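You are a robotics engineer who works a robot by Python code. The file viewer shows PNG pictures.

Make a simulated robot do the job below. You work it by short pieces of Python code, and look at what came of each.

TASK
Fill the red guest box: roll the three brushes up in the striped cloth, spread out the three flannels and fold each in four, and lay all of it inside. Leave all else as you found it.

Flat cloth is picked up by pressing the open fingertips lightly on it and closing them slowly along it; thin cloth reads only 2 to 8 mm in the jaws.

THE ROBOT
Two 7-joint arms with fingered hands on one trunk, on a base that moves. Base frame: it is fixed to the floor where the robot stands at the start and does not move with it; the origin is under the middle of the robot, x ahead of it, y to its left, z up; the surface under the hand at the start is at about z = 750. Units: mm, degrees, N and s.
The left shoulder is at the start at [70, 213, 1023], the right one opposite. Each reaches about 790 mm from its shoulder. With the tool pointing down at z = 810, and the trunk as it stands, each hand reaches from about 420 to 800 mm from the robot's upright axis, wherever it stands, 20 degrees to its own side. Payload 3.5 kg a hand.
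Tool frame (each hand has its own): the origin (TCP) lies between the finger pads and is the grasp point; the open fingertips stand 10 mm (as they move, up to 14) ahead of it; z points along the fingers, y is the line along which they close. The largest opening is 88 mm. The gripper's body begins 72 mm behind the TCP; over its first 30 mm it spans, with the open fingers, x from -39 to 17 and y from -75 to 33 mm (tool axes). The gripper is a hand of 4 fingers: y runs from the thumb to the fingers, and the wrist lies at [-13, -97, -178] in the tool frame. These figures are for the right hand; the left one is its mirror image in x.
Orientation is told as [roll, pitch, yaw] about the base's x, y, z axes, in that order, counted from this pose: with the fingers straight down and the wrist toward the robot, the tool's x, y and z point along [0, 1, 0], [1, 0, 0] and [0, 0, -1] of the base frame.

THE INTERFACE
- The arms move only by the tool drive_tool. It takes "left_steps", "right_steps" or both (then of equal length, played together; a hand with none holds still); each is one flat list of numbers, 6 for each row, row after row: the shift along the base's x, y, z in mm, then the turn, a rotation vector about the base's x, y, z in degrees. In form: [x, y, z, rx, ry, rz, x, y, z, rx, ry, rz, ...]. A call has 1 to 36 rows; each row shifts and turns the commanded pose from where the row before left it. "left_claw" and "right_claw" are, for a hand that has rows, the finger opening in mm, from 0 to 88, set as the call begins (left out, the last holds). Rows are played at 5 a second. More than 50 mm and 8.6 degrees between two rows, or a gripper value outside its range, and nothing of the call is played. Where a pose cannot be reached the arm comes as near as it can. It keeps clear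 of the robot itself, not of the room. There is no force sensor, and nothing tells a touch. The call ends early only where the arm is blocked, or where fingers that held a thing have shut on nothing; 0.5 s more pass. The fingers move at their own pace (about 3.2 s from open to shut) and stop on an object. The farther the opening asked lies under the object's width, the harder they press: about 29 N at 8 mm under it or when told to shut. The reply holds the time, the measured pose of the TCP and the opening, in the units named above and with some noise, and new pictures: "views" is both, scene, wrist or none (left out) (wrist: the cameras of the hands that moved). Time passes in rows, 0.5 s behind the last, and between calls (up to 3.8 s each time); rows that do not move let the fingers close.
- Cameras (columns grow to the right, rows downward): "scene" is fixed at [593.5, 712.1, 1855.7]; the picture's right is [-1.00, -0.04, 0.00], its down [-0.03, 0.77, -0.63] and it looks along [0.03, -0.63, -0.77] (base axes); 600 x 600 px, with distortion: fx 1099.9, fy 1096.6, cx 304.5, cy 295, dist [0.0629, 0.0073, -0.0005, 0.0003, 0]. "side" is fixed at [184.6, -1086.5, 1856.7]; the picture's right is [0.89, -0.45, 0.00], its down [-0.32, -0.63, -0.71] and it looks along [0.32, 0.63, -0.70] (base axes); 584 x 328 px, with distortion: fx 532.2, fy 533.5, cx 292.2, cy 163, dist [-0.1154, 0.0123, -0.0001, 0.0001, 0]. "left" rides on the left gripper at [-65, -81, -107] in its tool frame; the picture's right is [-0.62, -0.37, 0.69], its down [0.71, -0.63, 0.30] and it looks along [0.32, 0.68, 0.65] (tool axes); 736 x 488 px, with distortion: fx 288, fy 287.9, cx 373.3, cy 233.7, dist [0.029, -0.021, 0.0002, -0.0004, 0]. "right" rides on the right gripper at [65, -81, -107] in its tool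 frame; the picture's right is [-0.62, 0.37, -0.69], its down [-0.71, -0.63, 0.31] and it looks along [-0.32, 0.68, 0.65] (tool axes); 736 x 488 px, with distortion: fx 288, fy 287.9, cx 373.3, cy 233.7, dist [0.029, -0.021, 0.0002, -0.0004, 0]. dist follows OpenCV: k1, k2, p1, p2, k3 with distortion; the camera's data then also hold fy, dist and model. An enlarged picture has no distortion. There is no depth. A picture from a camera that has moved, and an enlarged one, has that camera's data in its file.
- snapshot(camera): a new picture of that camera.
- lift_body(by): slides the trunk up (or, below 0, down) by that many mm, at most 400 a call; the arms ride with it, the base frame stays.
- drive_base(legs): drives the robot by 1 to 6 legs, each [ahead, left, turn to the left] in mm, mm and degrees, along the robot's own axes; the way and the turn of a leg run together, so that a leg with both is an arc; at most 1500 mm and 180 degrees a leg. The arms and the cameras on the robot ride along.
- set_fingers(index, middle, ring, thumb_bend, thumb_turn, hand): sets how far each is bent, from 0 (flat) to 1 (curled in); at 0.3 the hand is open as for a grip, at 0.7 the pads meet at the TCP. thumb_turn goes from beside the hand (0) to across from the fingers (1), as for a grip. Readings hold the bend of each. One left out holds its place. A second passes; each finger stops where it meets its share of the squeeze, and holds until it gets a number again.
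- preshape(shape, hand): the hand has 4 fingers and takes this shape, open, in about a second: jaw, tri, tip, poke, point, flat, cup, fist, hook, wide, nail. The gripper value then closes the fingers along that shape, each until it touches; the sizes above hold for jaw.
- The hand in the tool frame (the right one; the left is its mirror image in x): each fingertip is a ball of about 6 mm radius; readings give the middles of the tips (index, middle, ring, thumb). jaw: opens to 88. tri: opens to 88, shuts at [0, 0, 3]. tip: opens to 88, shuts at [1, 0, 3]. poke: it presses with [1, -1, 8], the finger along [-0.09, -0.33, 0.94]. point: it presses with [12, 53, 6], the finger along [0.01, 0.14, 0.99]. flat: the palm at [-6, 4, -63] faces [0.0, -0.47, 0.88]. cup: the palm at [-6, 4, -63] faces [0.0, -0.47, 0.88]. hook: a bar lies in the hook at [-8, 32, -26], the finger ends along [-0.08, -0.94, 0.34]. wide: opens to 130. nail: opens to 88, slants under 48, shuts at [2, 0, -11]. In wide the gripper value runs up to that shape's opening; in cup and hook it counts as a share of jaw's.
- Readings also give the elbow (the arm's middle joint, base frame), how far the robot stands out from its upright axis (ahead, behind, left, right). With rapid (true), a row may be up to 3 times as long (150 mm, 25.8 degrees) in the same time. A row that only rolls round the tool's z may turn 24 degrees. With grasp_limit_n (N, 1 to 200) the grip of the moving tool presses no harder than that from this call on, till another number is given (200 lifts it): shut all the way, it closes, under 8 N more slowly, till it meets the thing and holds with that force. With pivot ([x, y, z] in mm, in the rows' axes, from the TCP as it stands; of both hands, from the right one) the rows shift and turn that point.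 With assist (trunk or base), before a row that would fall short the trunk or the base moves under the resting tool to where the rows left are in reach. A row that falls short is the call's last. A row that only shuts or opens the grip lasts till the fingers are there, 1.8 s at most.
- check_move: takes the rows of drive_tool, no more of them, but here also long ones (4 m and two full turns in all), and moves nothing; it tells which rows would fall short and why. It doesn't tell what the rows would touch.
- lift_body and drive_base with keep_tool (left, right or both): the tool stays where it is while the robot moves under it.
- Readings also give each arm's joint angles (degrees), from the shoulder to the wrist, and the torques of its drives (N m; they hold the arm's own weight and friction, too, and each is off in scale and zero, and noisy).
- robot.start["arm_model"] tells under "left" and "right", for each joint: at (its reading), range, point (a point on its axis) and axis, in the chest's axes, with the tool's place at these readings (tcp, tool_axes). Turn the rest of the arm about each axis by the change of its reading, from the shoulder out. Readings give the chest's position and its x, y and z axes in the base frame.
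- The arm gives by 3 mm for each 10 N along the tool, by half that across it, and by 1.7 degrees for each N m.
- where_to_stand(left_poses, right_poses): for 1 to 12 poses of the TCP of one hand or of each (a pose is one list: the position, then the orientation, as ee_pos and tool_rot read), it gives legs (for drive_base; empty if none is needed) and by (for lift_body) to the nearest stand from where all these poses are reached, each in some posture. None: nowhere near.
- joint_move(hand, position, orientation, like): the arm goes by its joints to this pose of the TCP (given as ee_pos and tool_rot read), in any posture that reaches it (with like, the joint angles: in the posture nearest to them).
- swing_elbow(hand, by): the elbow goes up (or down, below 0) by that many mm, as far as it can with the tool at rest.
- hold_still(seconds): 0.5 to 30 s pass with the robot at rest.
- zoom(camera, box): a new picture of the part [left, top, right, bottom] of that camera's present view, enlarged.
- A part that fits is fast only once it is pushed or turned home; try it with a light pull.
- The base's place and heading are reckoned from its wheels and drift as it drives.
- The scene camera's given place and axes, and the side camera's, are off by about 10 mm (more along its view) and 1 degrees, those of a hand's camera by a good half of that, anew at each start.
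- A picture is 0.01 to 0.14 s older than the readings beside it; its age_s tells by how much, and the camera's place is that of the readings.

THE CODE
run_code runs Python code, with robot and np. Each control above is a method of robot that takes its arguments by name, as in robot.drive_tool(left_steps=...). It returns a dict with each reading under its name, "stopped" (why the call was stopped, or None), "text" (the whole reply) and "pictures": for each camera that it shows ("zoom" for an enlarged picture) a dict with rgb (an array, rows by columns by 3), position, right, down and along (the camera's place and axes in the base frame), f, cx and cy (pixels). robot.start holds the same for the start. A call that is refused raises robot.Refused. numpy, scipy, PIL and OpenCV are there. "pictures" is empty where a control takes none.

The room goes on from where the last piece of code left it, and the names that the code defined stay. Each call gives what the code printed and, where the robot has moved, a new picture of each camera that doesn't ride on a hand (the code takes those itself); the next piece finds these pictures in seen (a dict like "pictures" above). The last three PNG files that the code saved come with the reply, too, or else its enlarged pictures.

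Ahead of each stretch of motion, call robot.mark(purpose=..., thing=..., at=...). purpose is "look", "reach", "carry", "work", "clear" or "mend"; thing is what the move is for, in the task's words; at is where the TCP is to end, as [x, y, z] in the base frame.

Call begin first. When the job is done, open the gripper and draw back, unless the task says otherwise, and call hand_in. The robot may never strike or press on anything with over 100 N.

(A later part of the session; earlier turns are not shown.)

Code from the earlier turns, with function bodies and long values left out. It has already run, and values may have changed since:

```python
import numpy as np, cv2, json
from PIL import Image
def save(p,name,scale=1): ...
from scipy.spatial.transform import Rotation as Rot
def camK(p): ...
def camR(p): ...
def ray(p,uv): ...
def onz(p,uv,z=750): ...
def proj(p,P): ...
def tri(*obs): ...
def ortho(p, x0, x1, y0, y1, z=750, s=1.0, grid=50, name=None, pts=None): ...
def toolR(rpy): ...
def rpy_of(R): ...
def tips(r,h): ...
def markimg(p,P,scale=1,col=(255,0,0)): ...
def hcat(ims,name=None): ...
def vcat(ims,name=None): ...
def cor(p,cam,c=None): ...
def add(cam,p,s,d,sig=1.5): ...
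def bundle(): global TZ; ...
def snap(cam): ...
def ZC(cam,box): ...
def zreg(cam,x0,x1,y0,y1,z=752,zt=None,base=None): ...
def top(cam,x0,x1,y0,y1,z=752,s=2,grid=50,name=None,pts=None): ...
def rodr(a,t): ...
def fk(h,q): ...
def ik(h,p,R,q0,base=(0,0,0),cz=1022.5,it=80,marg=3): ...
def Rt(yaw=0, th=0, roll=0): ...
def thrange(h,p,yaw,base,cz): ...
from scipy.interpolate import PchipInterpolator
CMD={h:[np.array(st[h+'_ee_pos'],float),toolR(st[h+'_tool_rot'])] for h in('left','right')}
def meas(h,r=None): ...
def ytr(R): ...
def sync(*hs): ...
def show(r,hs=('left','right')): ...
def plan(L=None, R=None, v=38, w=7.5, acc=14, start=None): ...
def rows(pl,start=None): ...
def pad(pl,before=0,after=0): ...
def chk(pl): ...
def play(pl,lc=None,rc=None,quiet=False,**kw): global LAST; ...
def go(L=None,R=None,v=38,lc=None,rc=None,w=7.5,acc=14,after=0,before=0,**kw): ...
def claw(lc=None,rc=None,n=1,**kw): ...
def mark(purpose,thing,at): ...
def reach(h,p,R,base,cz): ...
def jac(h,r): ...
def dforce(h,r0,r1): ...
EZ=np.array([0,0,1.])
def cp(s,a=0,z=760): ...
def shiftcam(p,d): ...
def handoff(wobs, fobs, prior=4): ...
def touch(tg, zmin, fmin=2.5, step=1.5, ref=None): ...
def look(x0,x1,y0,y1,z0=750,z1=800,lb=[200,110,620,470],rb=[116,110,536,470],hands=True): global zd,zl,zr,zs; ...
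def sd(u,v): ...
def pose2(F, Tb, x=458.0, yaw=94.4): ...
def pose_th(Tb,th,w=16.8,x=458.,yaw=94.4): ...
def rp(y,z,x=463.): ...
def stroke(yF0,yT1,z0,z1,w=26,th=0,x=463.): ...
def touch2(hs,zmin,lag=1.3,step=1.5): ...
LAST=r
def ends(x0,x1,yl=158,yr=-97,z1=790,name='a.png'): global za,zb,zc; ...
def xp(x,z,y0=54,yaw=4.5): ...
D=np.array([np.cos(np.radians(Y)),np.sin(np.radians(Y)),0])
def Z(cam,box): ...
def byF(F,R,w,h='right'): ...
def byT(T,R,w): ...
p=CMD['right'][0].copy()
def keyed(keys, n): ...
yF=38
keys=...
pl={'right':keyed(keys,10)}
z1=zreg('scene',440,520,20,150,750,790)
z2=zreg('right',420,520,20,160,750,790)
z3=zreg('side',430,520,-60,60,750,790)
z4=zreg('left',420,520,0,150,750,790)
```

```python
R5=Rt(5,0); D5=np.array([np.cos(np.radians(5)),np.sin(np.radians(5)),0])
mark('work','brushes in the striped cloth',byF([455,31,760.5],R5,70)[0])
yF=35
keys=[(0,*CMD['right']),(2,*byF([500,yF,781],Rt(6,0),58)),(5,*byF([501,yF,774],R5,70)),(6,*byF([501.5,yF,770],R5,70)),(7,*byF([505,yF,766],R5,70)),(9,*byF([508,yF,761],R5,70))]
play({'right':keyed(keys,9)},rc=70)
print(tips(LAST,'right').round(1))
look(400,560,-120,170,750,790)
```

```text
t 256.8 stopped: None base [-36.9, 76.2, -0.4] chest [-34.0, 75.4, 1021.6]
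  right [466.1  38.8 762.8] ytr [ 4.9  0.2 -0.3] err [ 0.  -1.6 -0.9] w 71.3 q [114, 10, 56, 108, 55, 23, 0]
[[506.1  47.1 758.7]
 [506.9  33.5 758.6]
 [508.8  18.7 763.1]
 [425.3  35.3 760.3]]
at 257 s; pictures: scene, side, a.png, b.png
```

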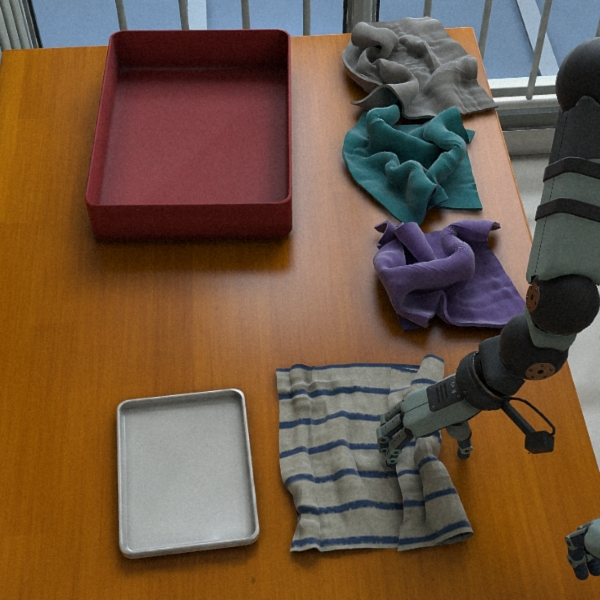

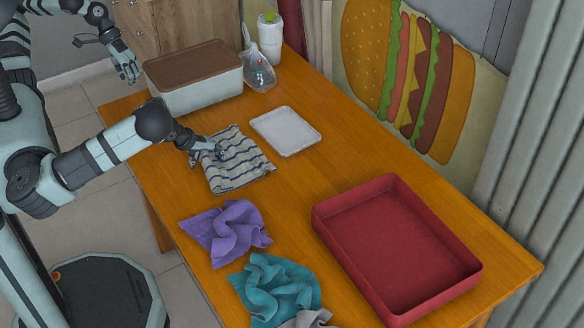

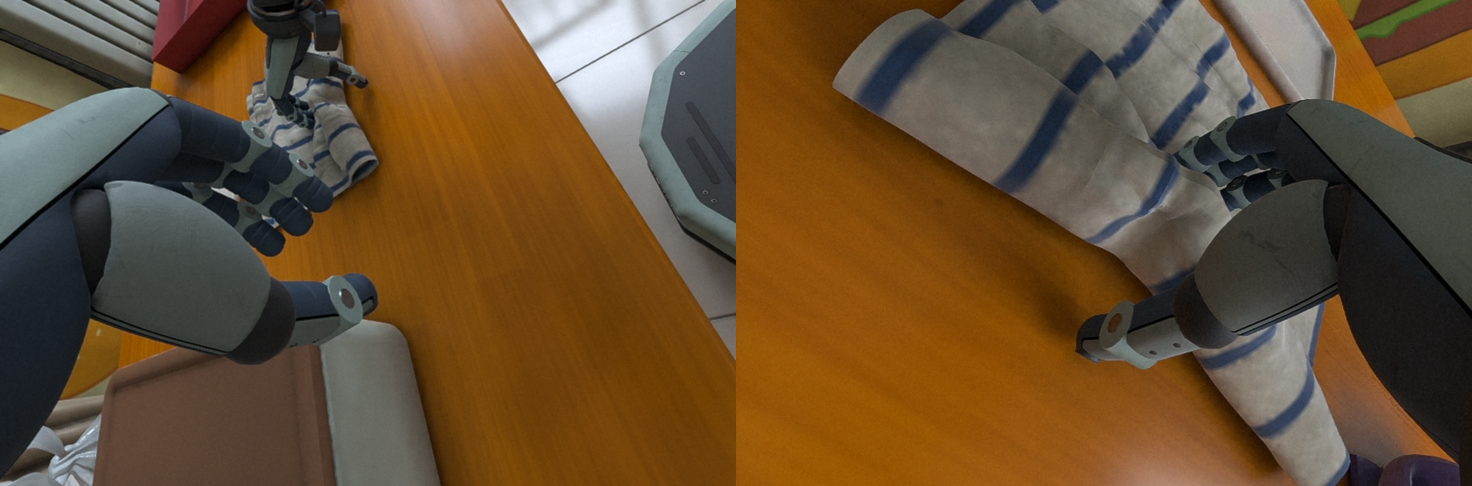

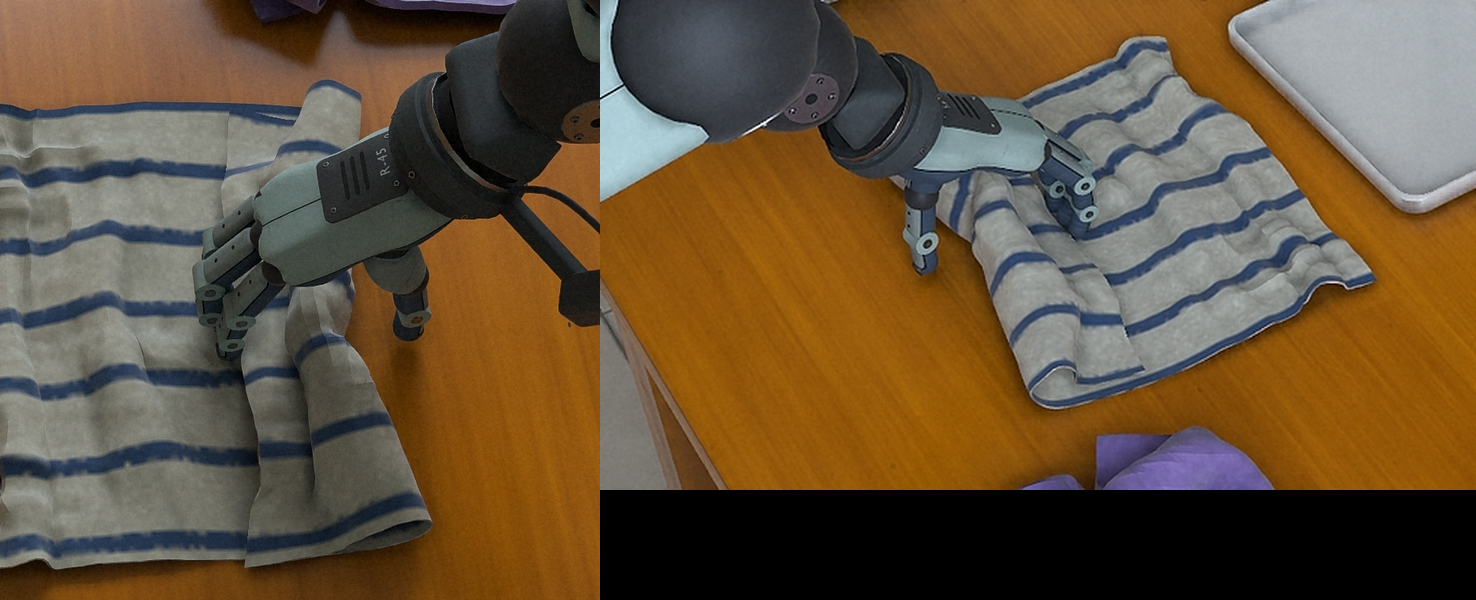

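```python
p=CMD['right'][0].copy()+EZ*1.5
go(R=[(p-D5*3,R5),(p-D5*28,R5)],v=6)
print(tips(LAST,'right').round(1))
look(400,560,-120,170,750,790)
ends(405,515,150,-95,785,name='c.png')
```

```text
t 258.3 stopped: None base [-36.9, 76.2, -0.4] chest [-34.1, 75.4, 1021.6]
  right [438.7  37.1 765. ] ytr [ 4.9  0.1 -0.3] err [ 0.5 -0.8 -0.2] w 71.6 q [116, 10, 56, 115, 58, 25, 6]
[[479.1  45.2 760.4]
 [479.8  31.8 760.8]
 [481.4  17.  765.4]
 [397.9  33.6 762.5]]
at 258 s; pictures: scene, side, a.png, b.png, c.png
```

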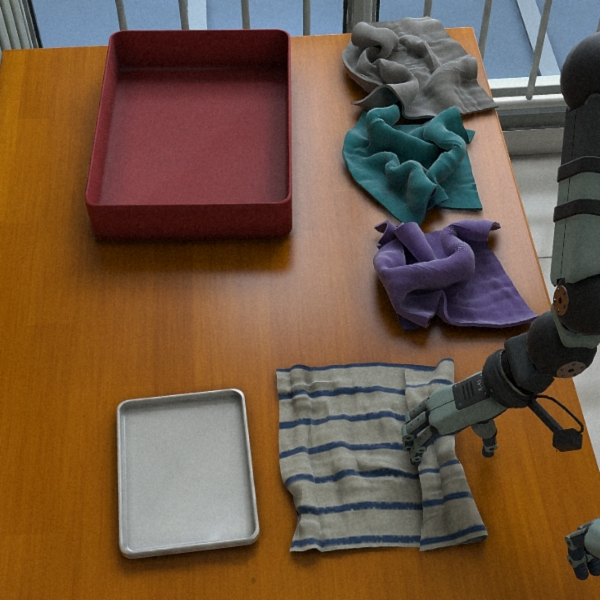

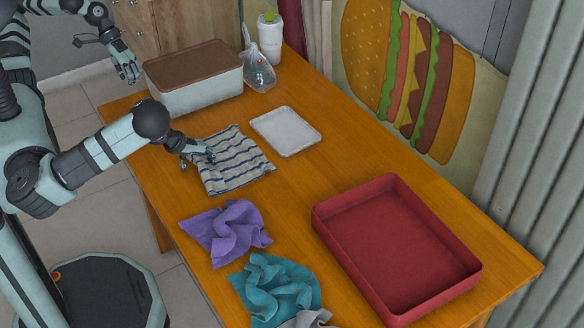

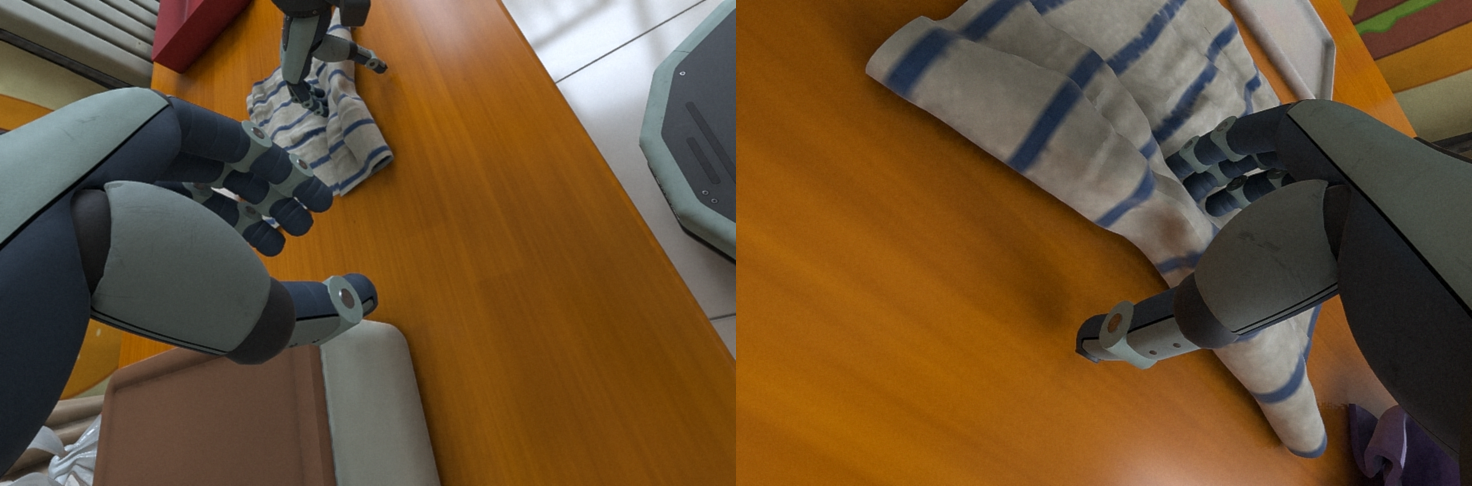

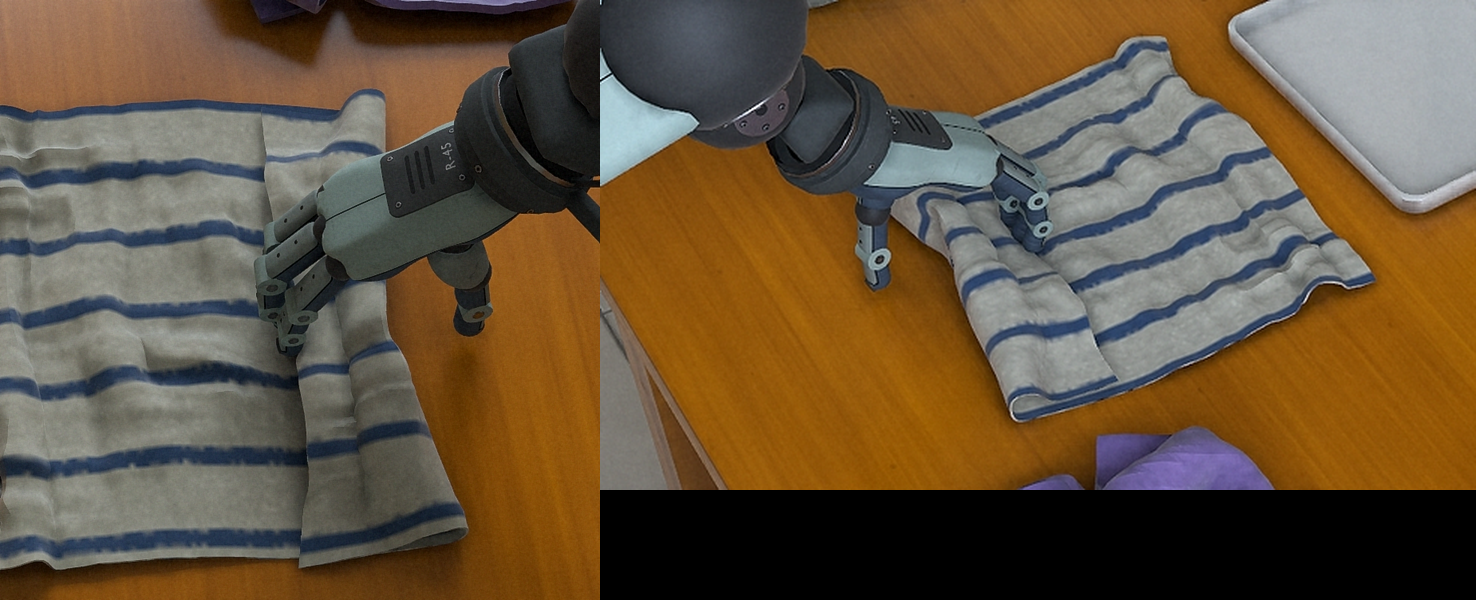

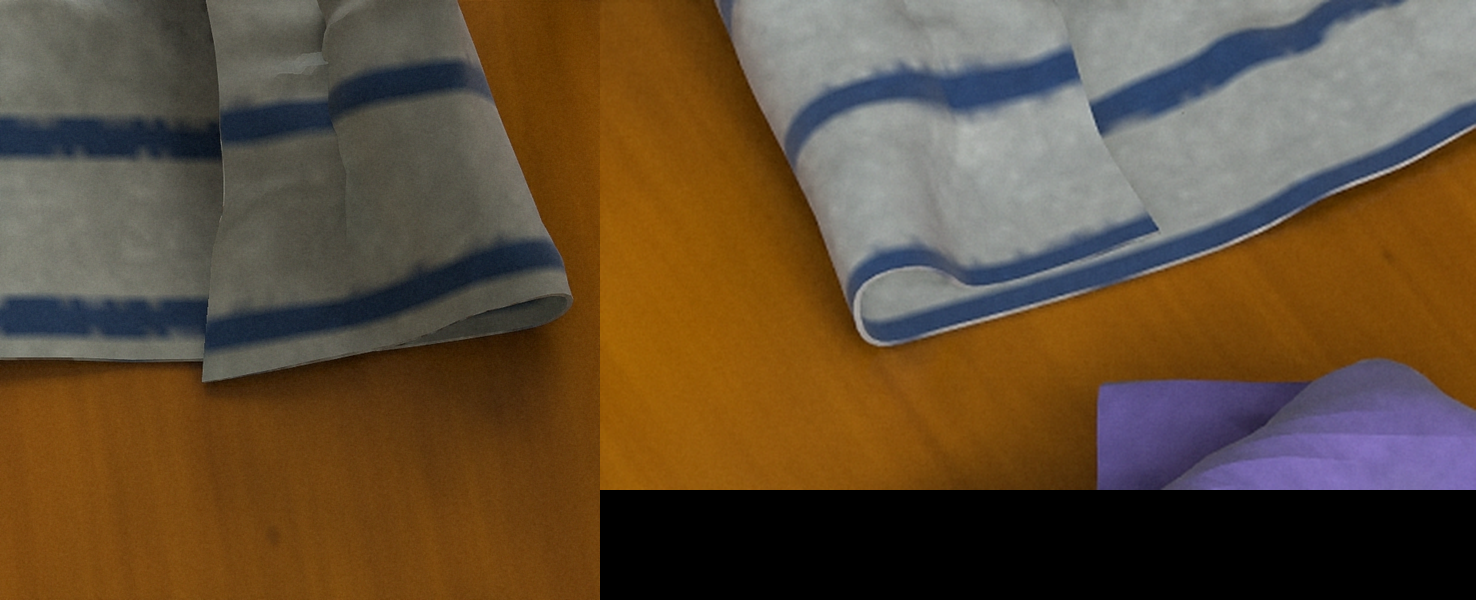

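```python
p=CMD['right'][0].copy()
go(R=[(p-D5*36,R5)],v=7)
print(tips(LAST,'right').round(1))
look(380,540,-120,170,750,790)
top('scene',360,520,-130,170,z=760,s=4,grid=20,name='c.png')
```

```text
t 259.9 stopped: None base [-36.9, 76.2, -0.4] chest [-34.3, 75.4, 1021.9]
  right [402.9  33.3 764.2] ytr [ 4.9  0.  -0.2] err [ 0.6 -1.5 -1. ] w 71.6 q [117, 9, 58, 123, 63, 28, 15]
[[443.3  41.4 759.7]
 [444.   28.  760. ]
 [445.6  13.2 764.6]
 [362.2  29.8 761.6]]
at 260 s; pictures: scene, side, a.png, b.png, c.png
```

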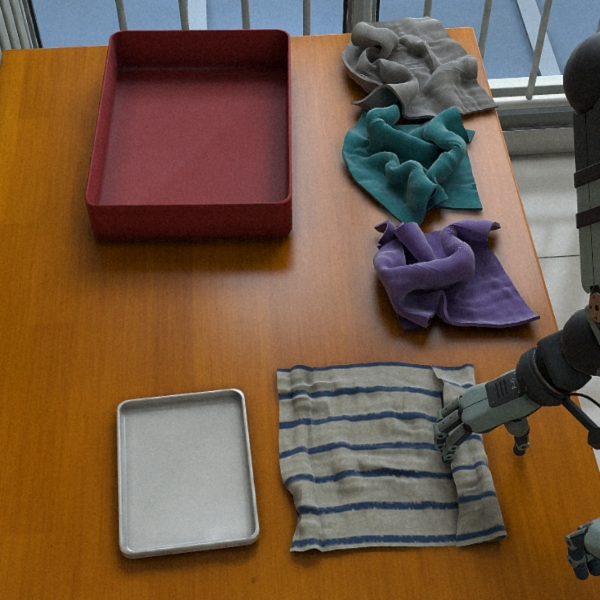

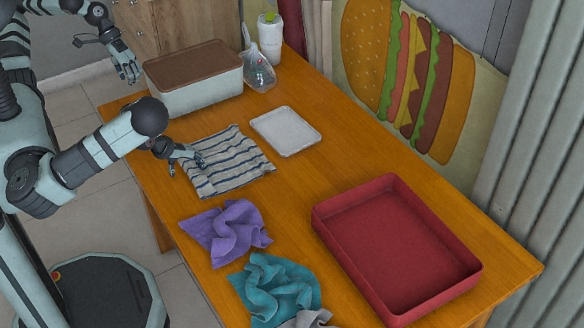

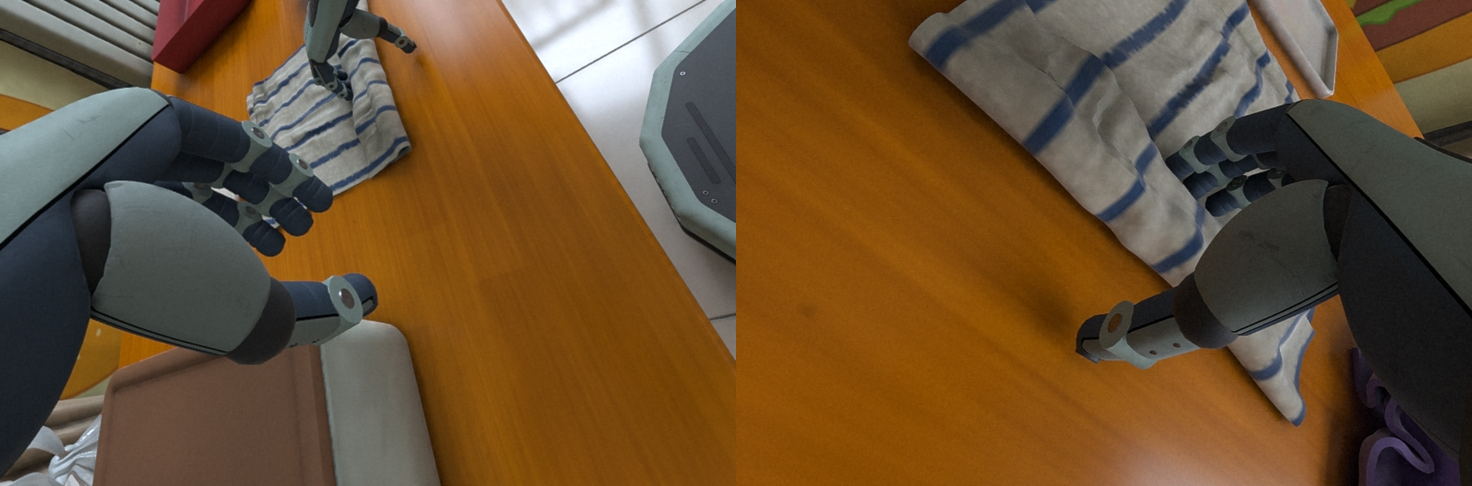

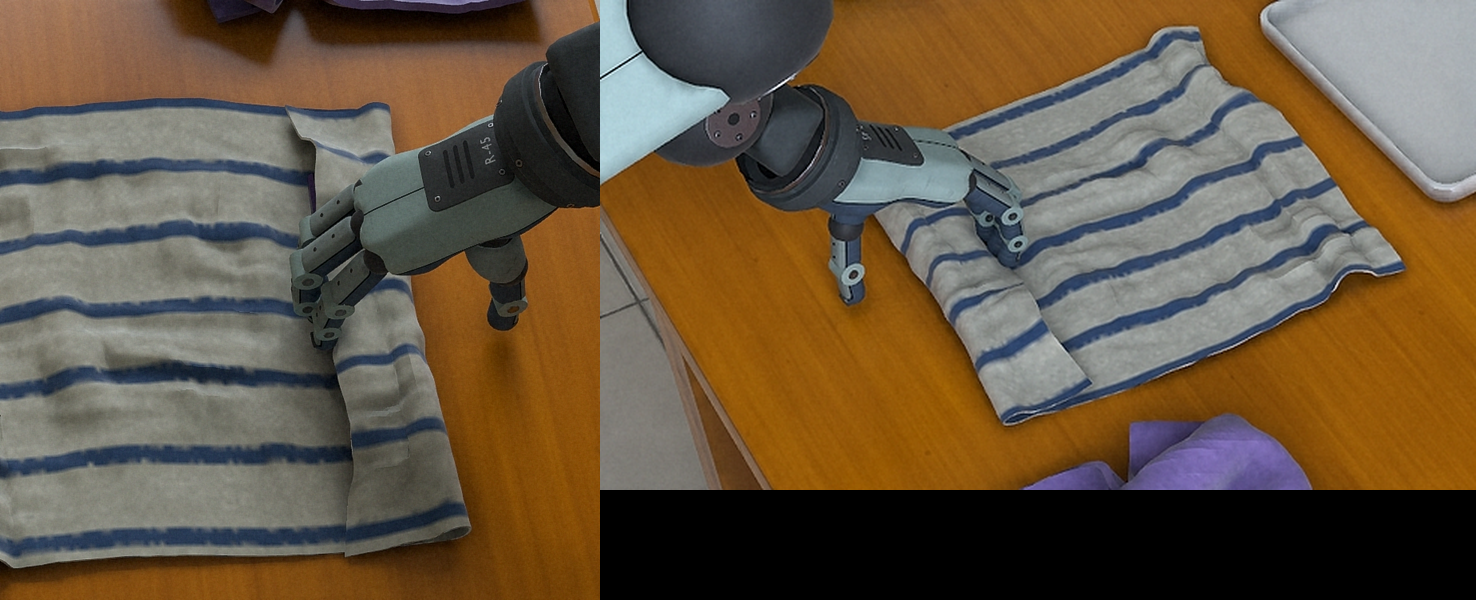

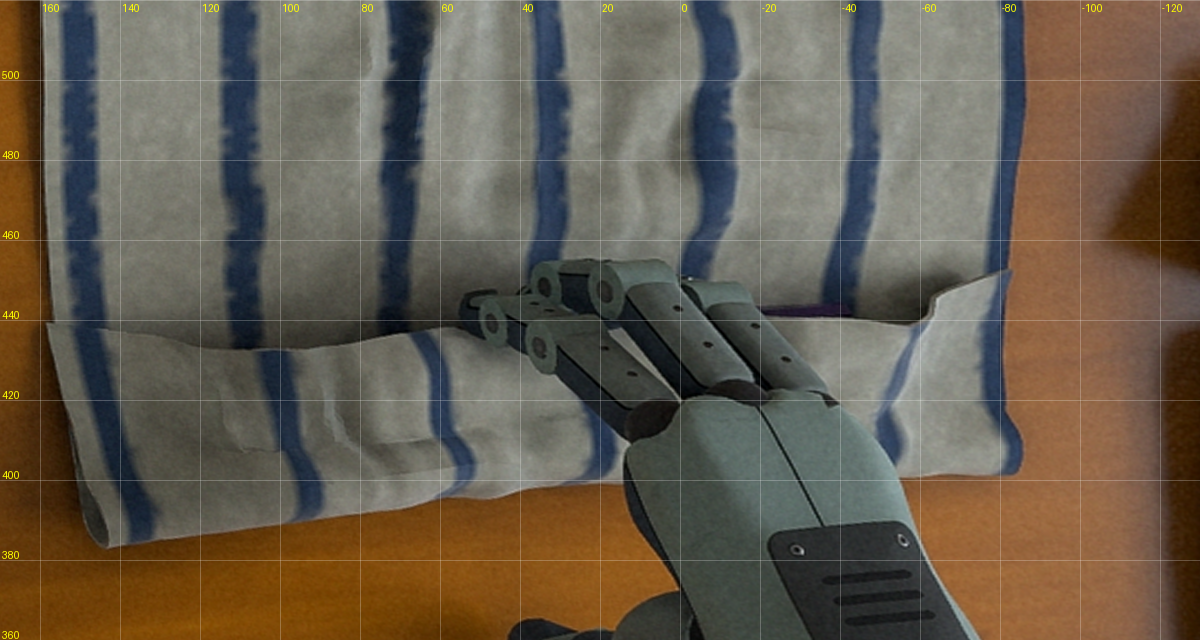

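```python
Rm=Rt(5,-1.5)
F3=np.array([445,29.5,759.6])
keys=[(0,*CMD['right']),(3,*byF(F3+[0,0,.8],Rt(5,-.7),57)),(6,*byF(F3,Rm,42)),(9,*byF(F3,Rm,35)),(11,*byF(F3,Rm,35))]
play({'right':keyed(keys,11)},rc=20,grasp_limit_n=8)
print(tips(LAST,'right').round(1))
look(380,540,-120,170,750,790)
ends(375,465,150,-90,785,name='c.png')
```

```text
t 262.6 stopped: None base [-36.9, 76.2, -0.4] chest [-35.2, 75.6, 1022.0]
  right [420.7  35.6 763.7] ytr [ 5.  -1.5 -0. ] err [ 0.3 -0.8  2. ] w 26.7 q [116, 9, 57, 120, 60, 29, 12]
[[436.4  41.7 761. ]
 [438.4  27.  760.8]
 [436.7  14.4 764. ]
 [394.   32.4 759.9]]
at 263 s; pictures: scene, side, a.png, b.png, c.png
```

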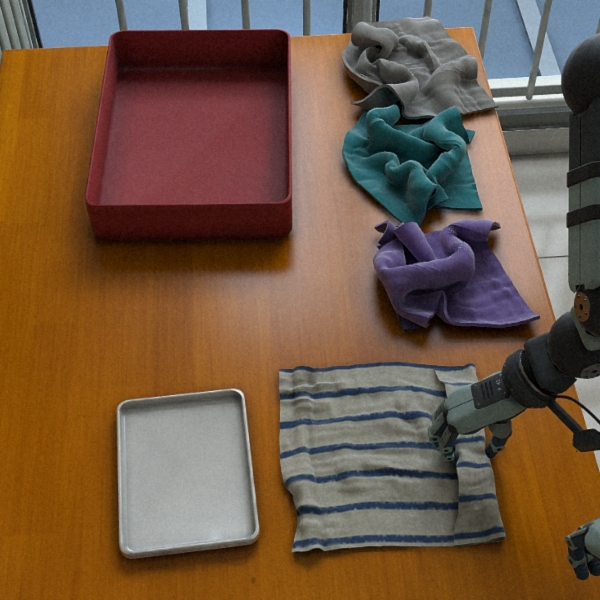

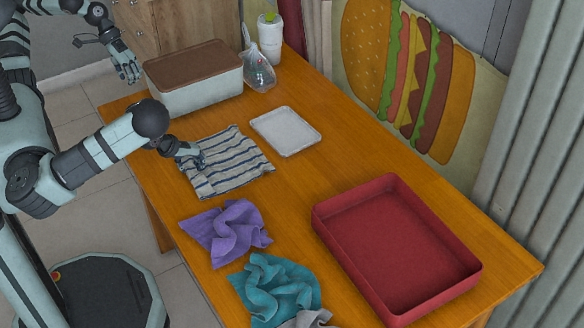

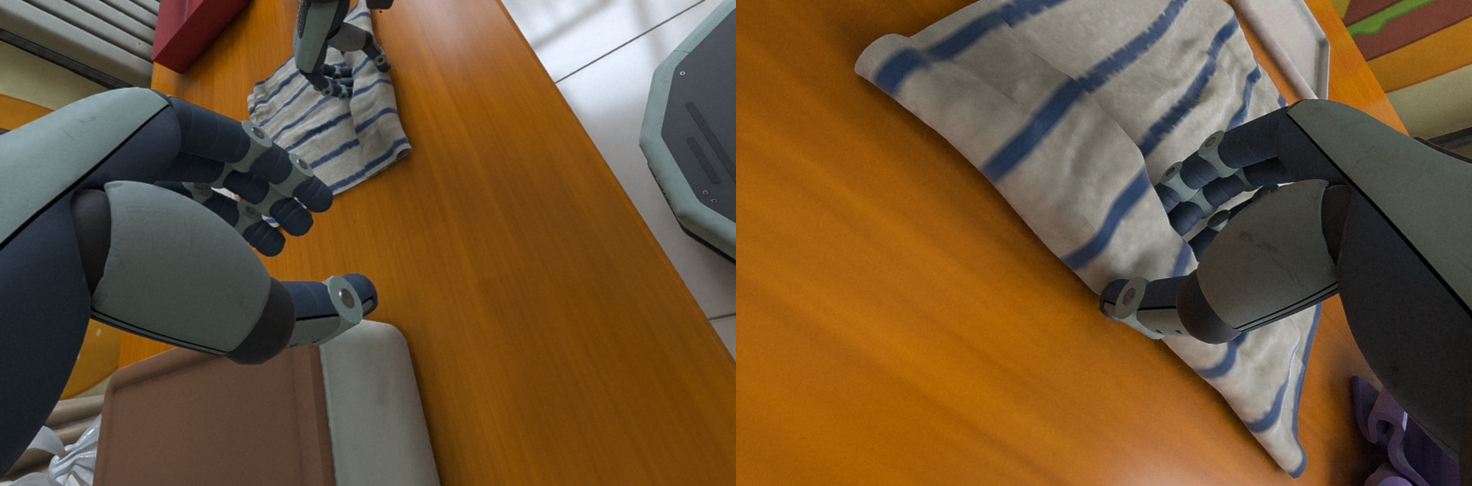

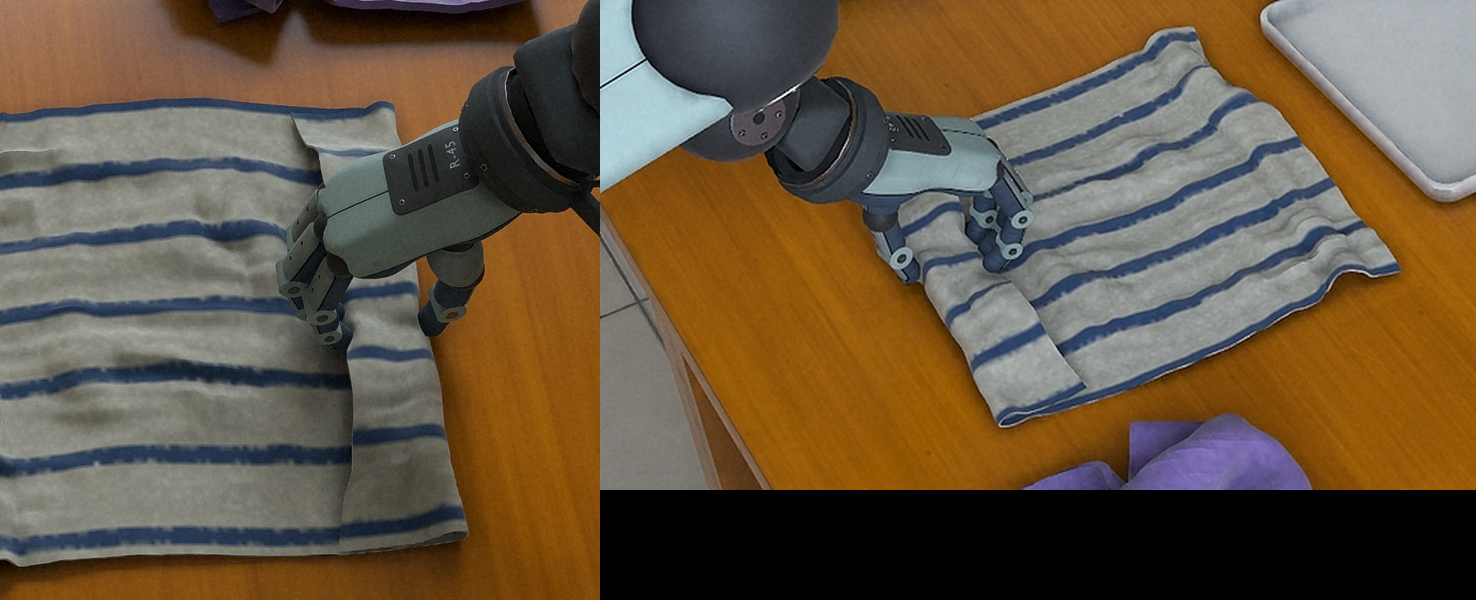

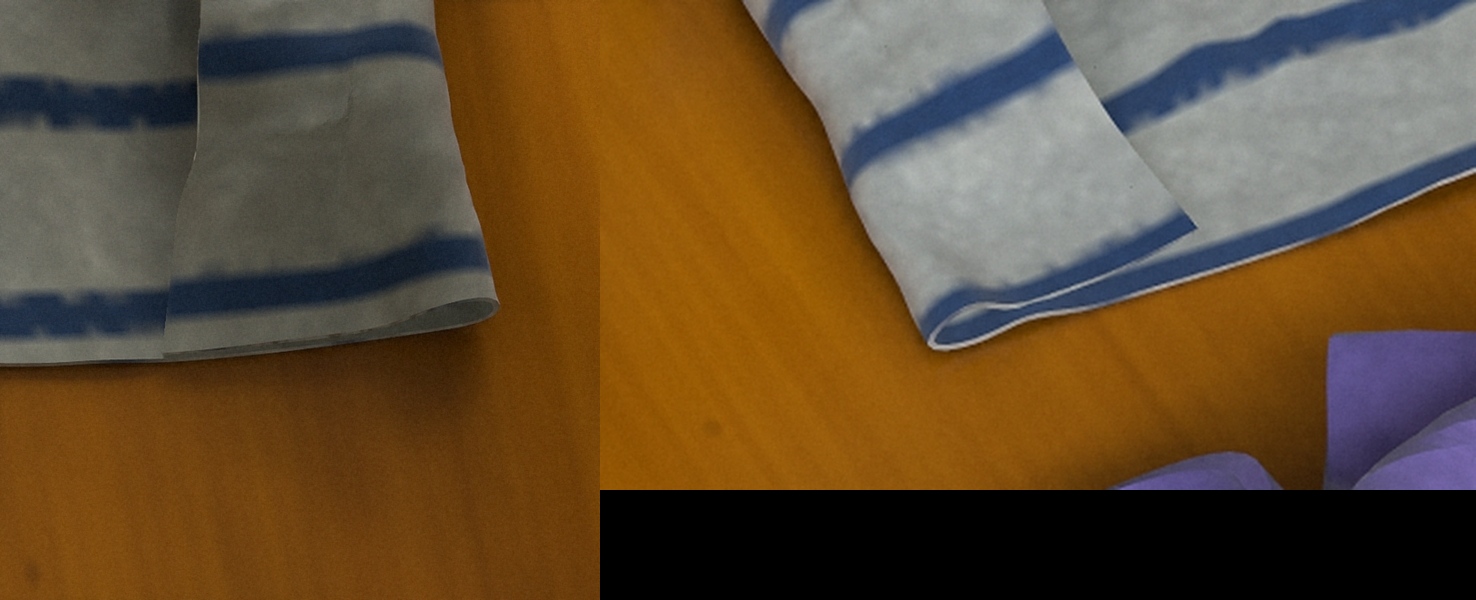

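```python
W=30
F4=np.array([440.5,28.5,759.5])
print(byF(F4,Rm,W)[0],CMD['right'][0])
keys=[(0,*CMD['right']),(2,*byF(F4+D5*1+[0,0,.3],Rt(5,8),W)),(5,*byF(F4+D5*5+[0,0,1],Rt(5,28),W)),(8,*byF(F4+D5*9+[0,0,1.5],Rt(5,45),W))]
pl={'right':keyed(keys,8)}; print(chk(pl)['text'])
play(pl)
print(tips(LAST,'right').round(1))
look(380,540,-120,170,750,790)
ends(385,475,150,-90,785,name='c.png')
```

```text
[418.43351364  35.60381114 761.64150578] [420.44388032  36.38599645 761.67606341]
8 rows: every row is in reach
right fingertips at the last pose, as now bent (base frame): [[445.0, 41.0, 764.0], [447.0, 28.0, 763.0], [448.0, 14.0, 767.0], [415.0, 33.0, 794.0]]
every row is in reach
right fingertips at the last pose, as now bent (base frame): [[445.0, 41.0, 764.0], [447.0, 28.0, 763.0], [448.0, 14.0, 767.0], [415.0, 33.0, 794.0]]
t 265.0 stopped: None base [-36.9, 76.2, -0.4] chest [-34.0, 75.4, 1021.8]
  right [436.5  36.2 777.6] ytr [ 4.8 45.  -0.2] err [ 0.9 -0.9 -0.4] w 18.8 q [111, -2, 51, 68, 64, -41, -26]
[[445.3  41.6 764. ]
 [446.3  27.4 764. ]
 [449.4  14.6 766.8]
 [422.4  34.6 787.9]]
at 265 s; pictures: scene, side, a.png, b.png, c.png
```

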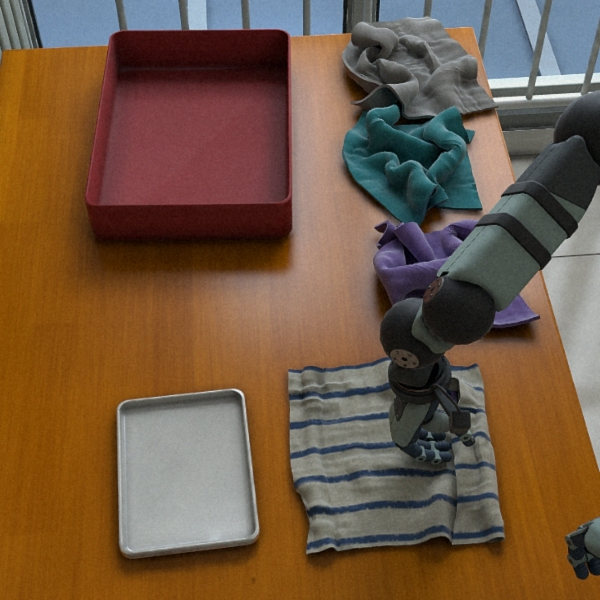

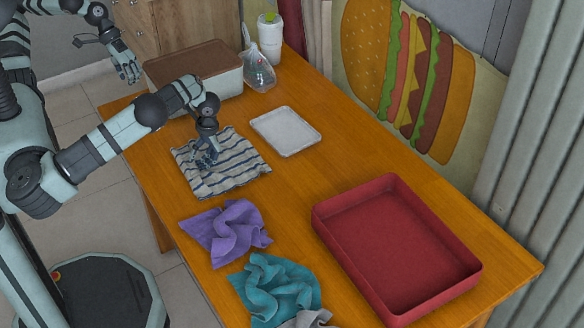

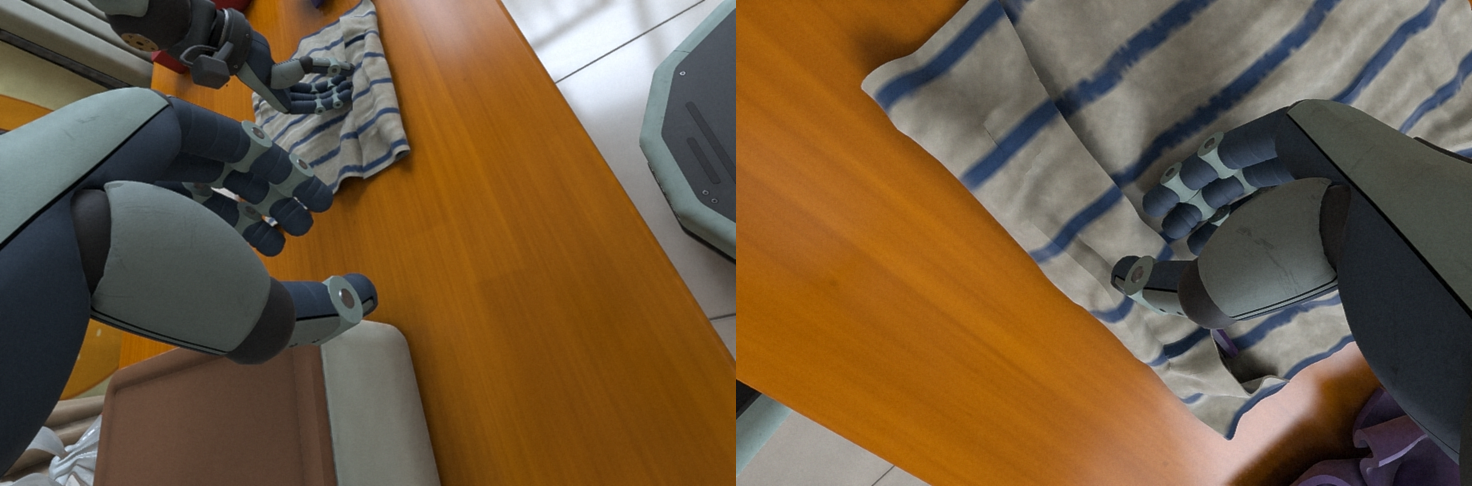

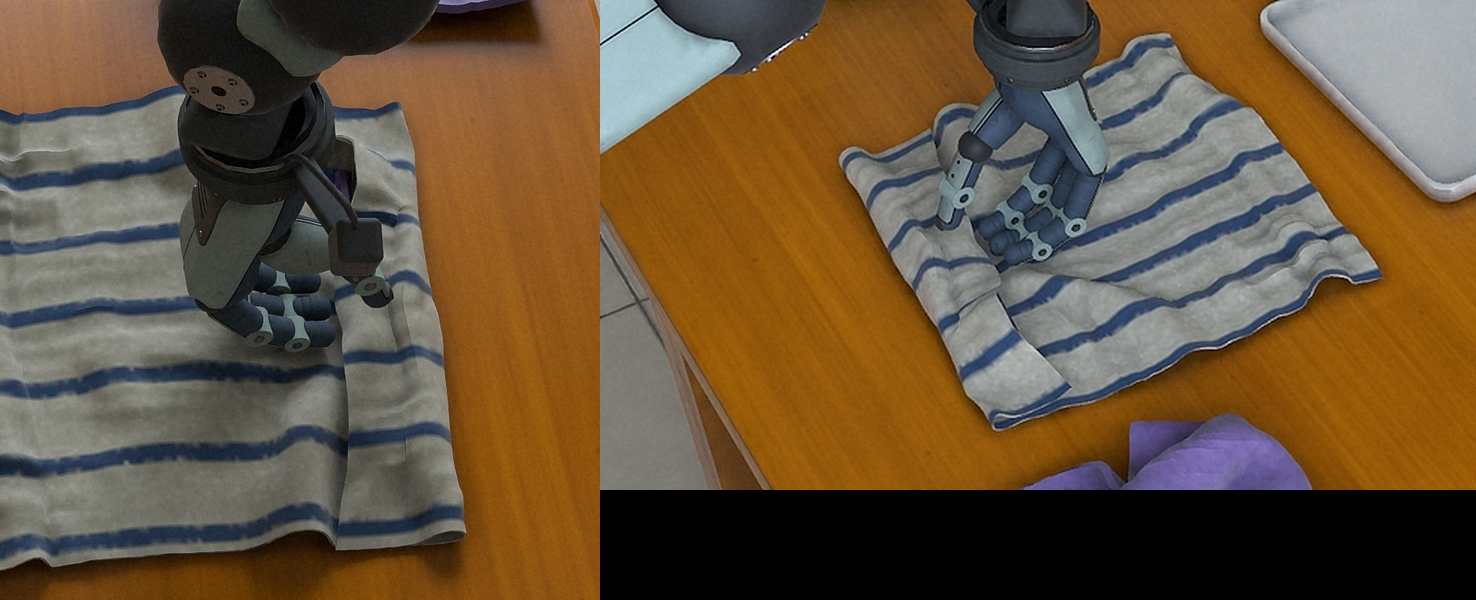

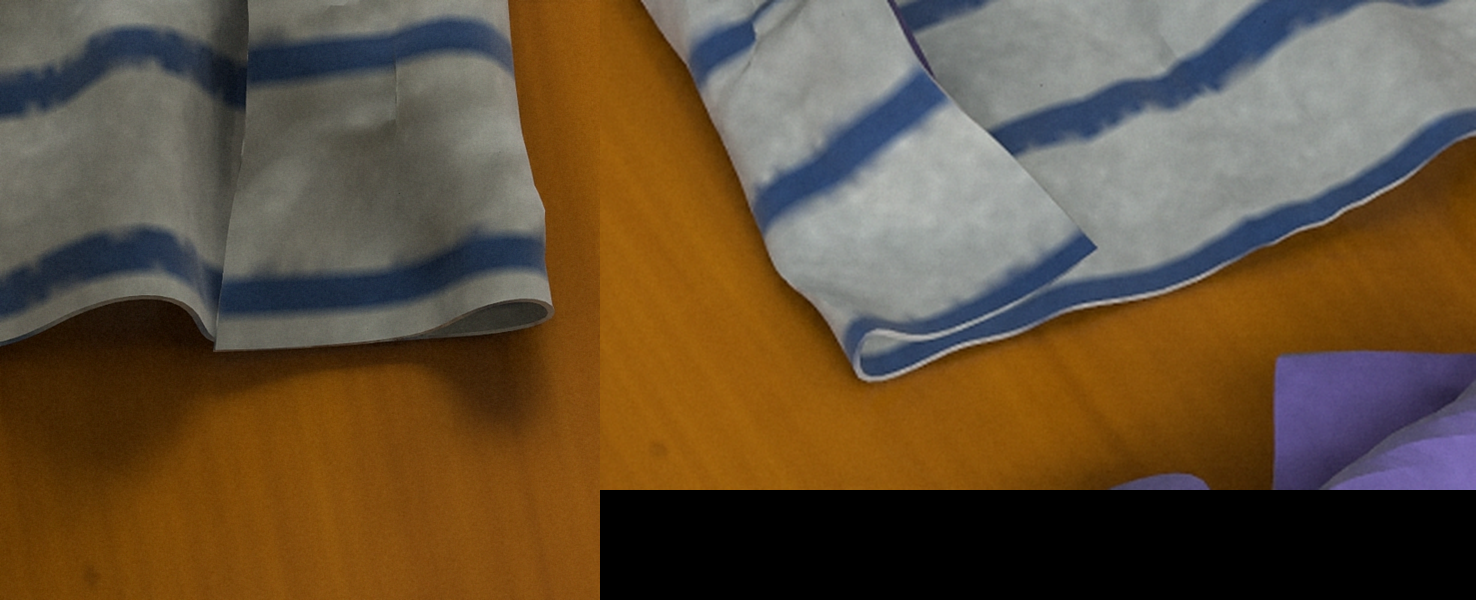

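```python
top('scene',360,520,-130,170,z=760,s=4,grid=20,name='c.png')
z2=zreg('right',380,470,-100,160,750,775); z3=zreg('side',380,480,-90,80,750,780); z4=zreg('left',380,480,-60,150,750,780)
save(z2,'a.png',1.6); hcat([Image.fromarray(z3['rgb']).resize((876,490),Image.LANCZOS),z4],'b.png')
```

```text
at 265 s; pictures: c.png, a.png, b.png
```

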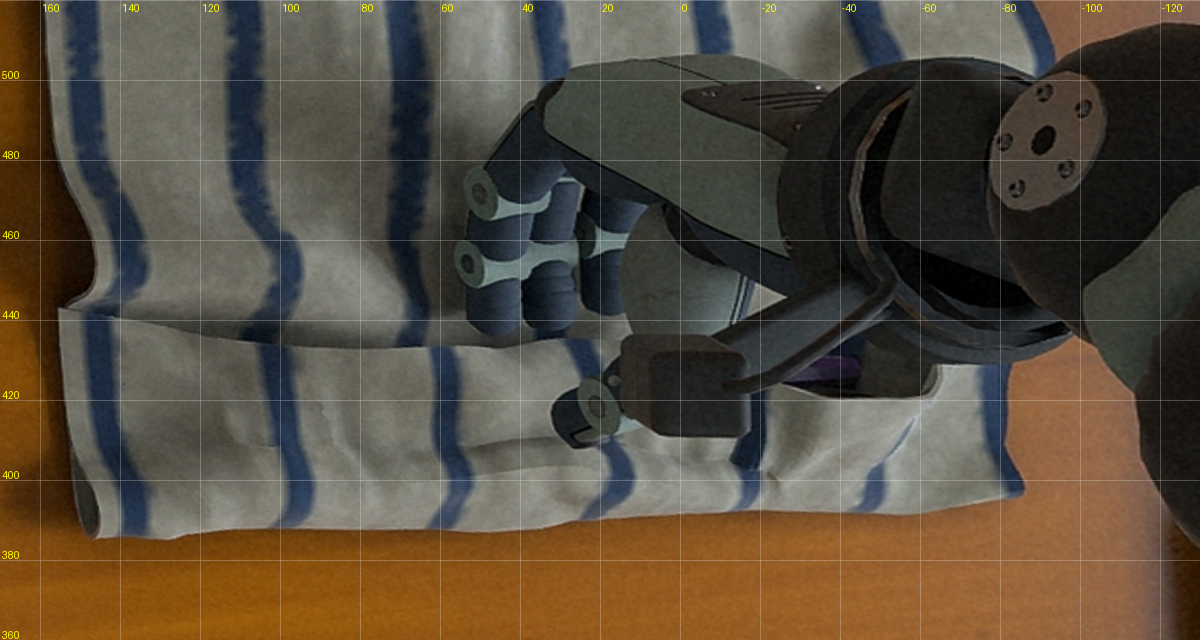

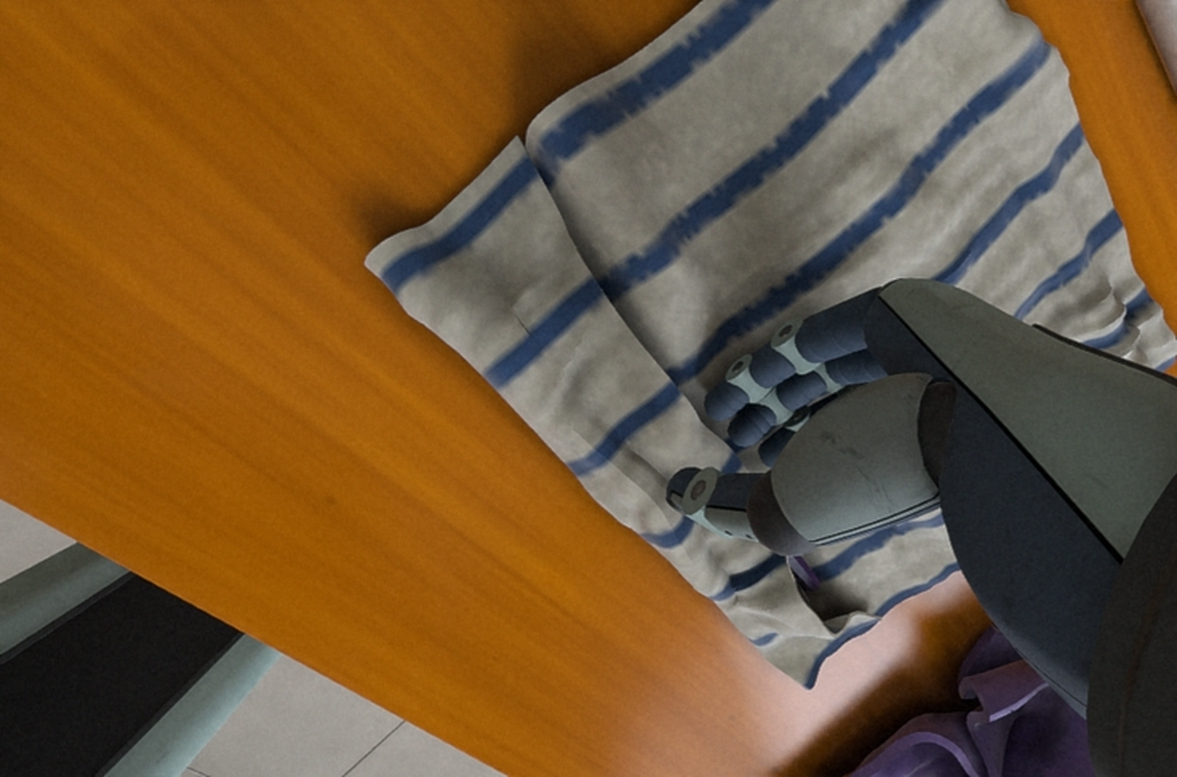

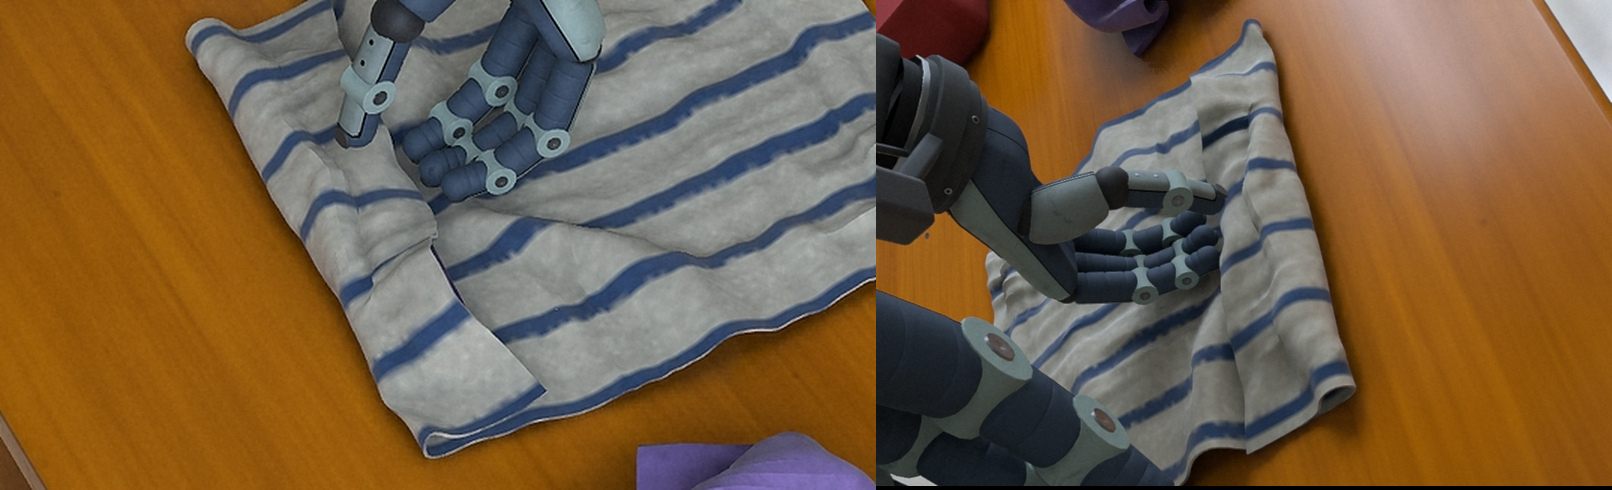

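```python
R2=Rt(2,0); D2=np.array([np.cos(np.radians(2)),np.sin(np.radians(2)),0]); W=19; yF=27
mark('work','brushes in the striped cloth',byF([416,yF+1,769],R2,W)[0])
pl=plan(R=[byF([446,28,781],Rt(5,36),W),byF([410,yF,786],Rt(3,14),W),byF([386,yF,777],R2,W),byF([386,yF,767],R2,W),byF([396,yF,768.5],R2,W),byF([416,yF+1,769],R2,W)],v=[12,22,18,8,5,6])
play(pl)
print(tips(LAST,'right').round(1))
look(380,540,-120,170,750,790)
ends(385,480,150,-90,785,name='c.png')
```

```text
t 268.4 stopped: None base [-36.9, 76.2, -0.4] chest [-34.5, 75.4, 1021.4]
  right [400.1  35.3 771.4] ytr [ 1.9  0.2 -0.1] err [ 0.2 -1.1 -0.3] w 18.8 q [118, 8, 59, 123, 65, 25, 20]
[[414.7  40.9 768.5]
 [416.4  26.2 768.1]
 [416.2  13.2 771.5]
 [382.8  34.3 768.8]]
at 269 s; pictures: scene, side, a.png, b.png, c.png
```

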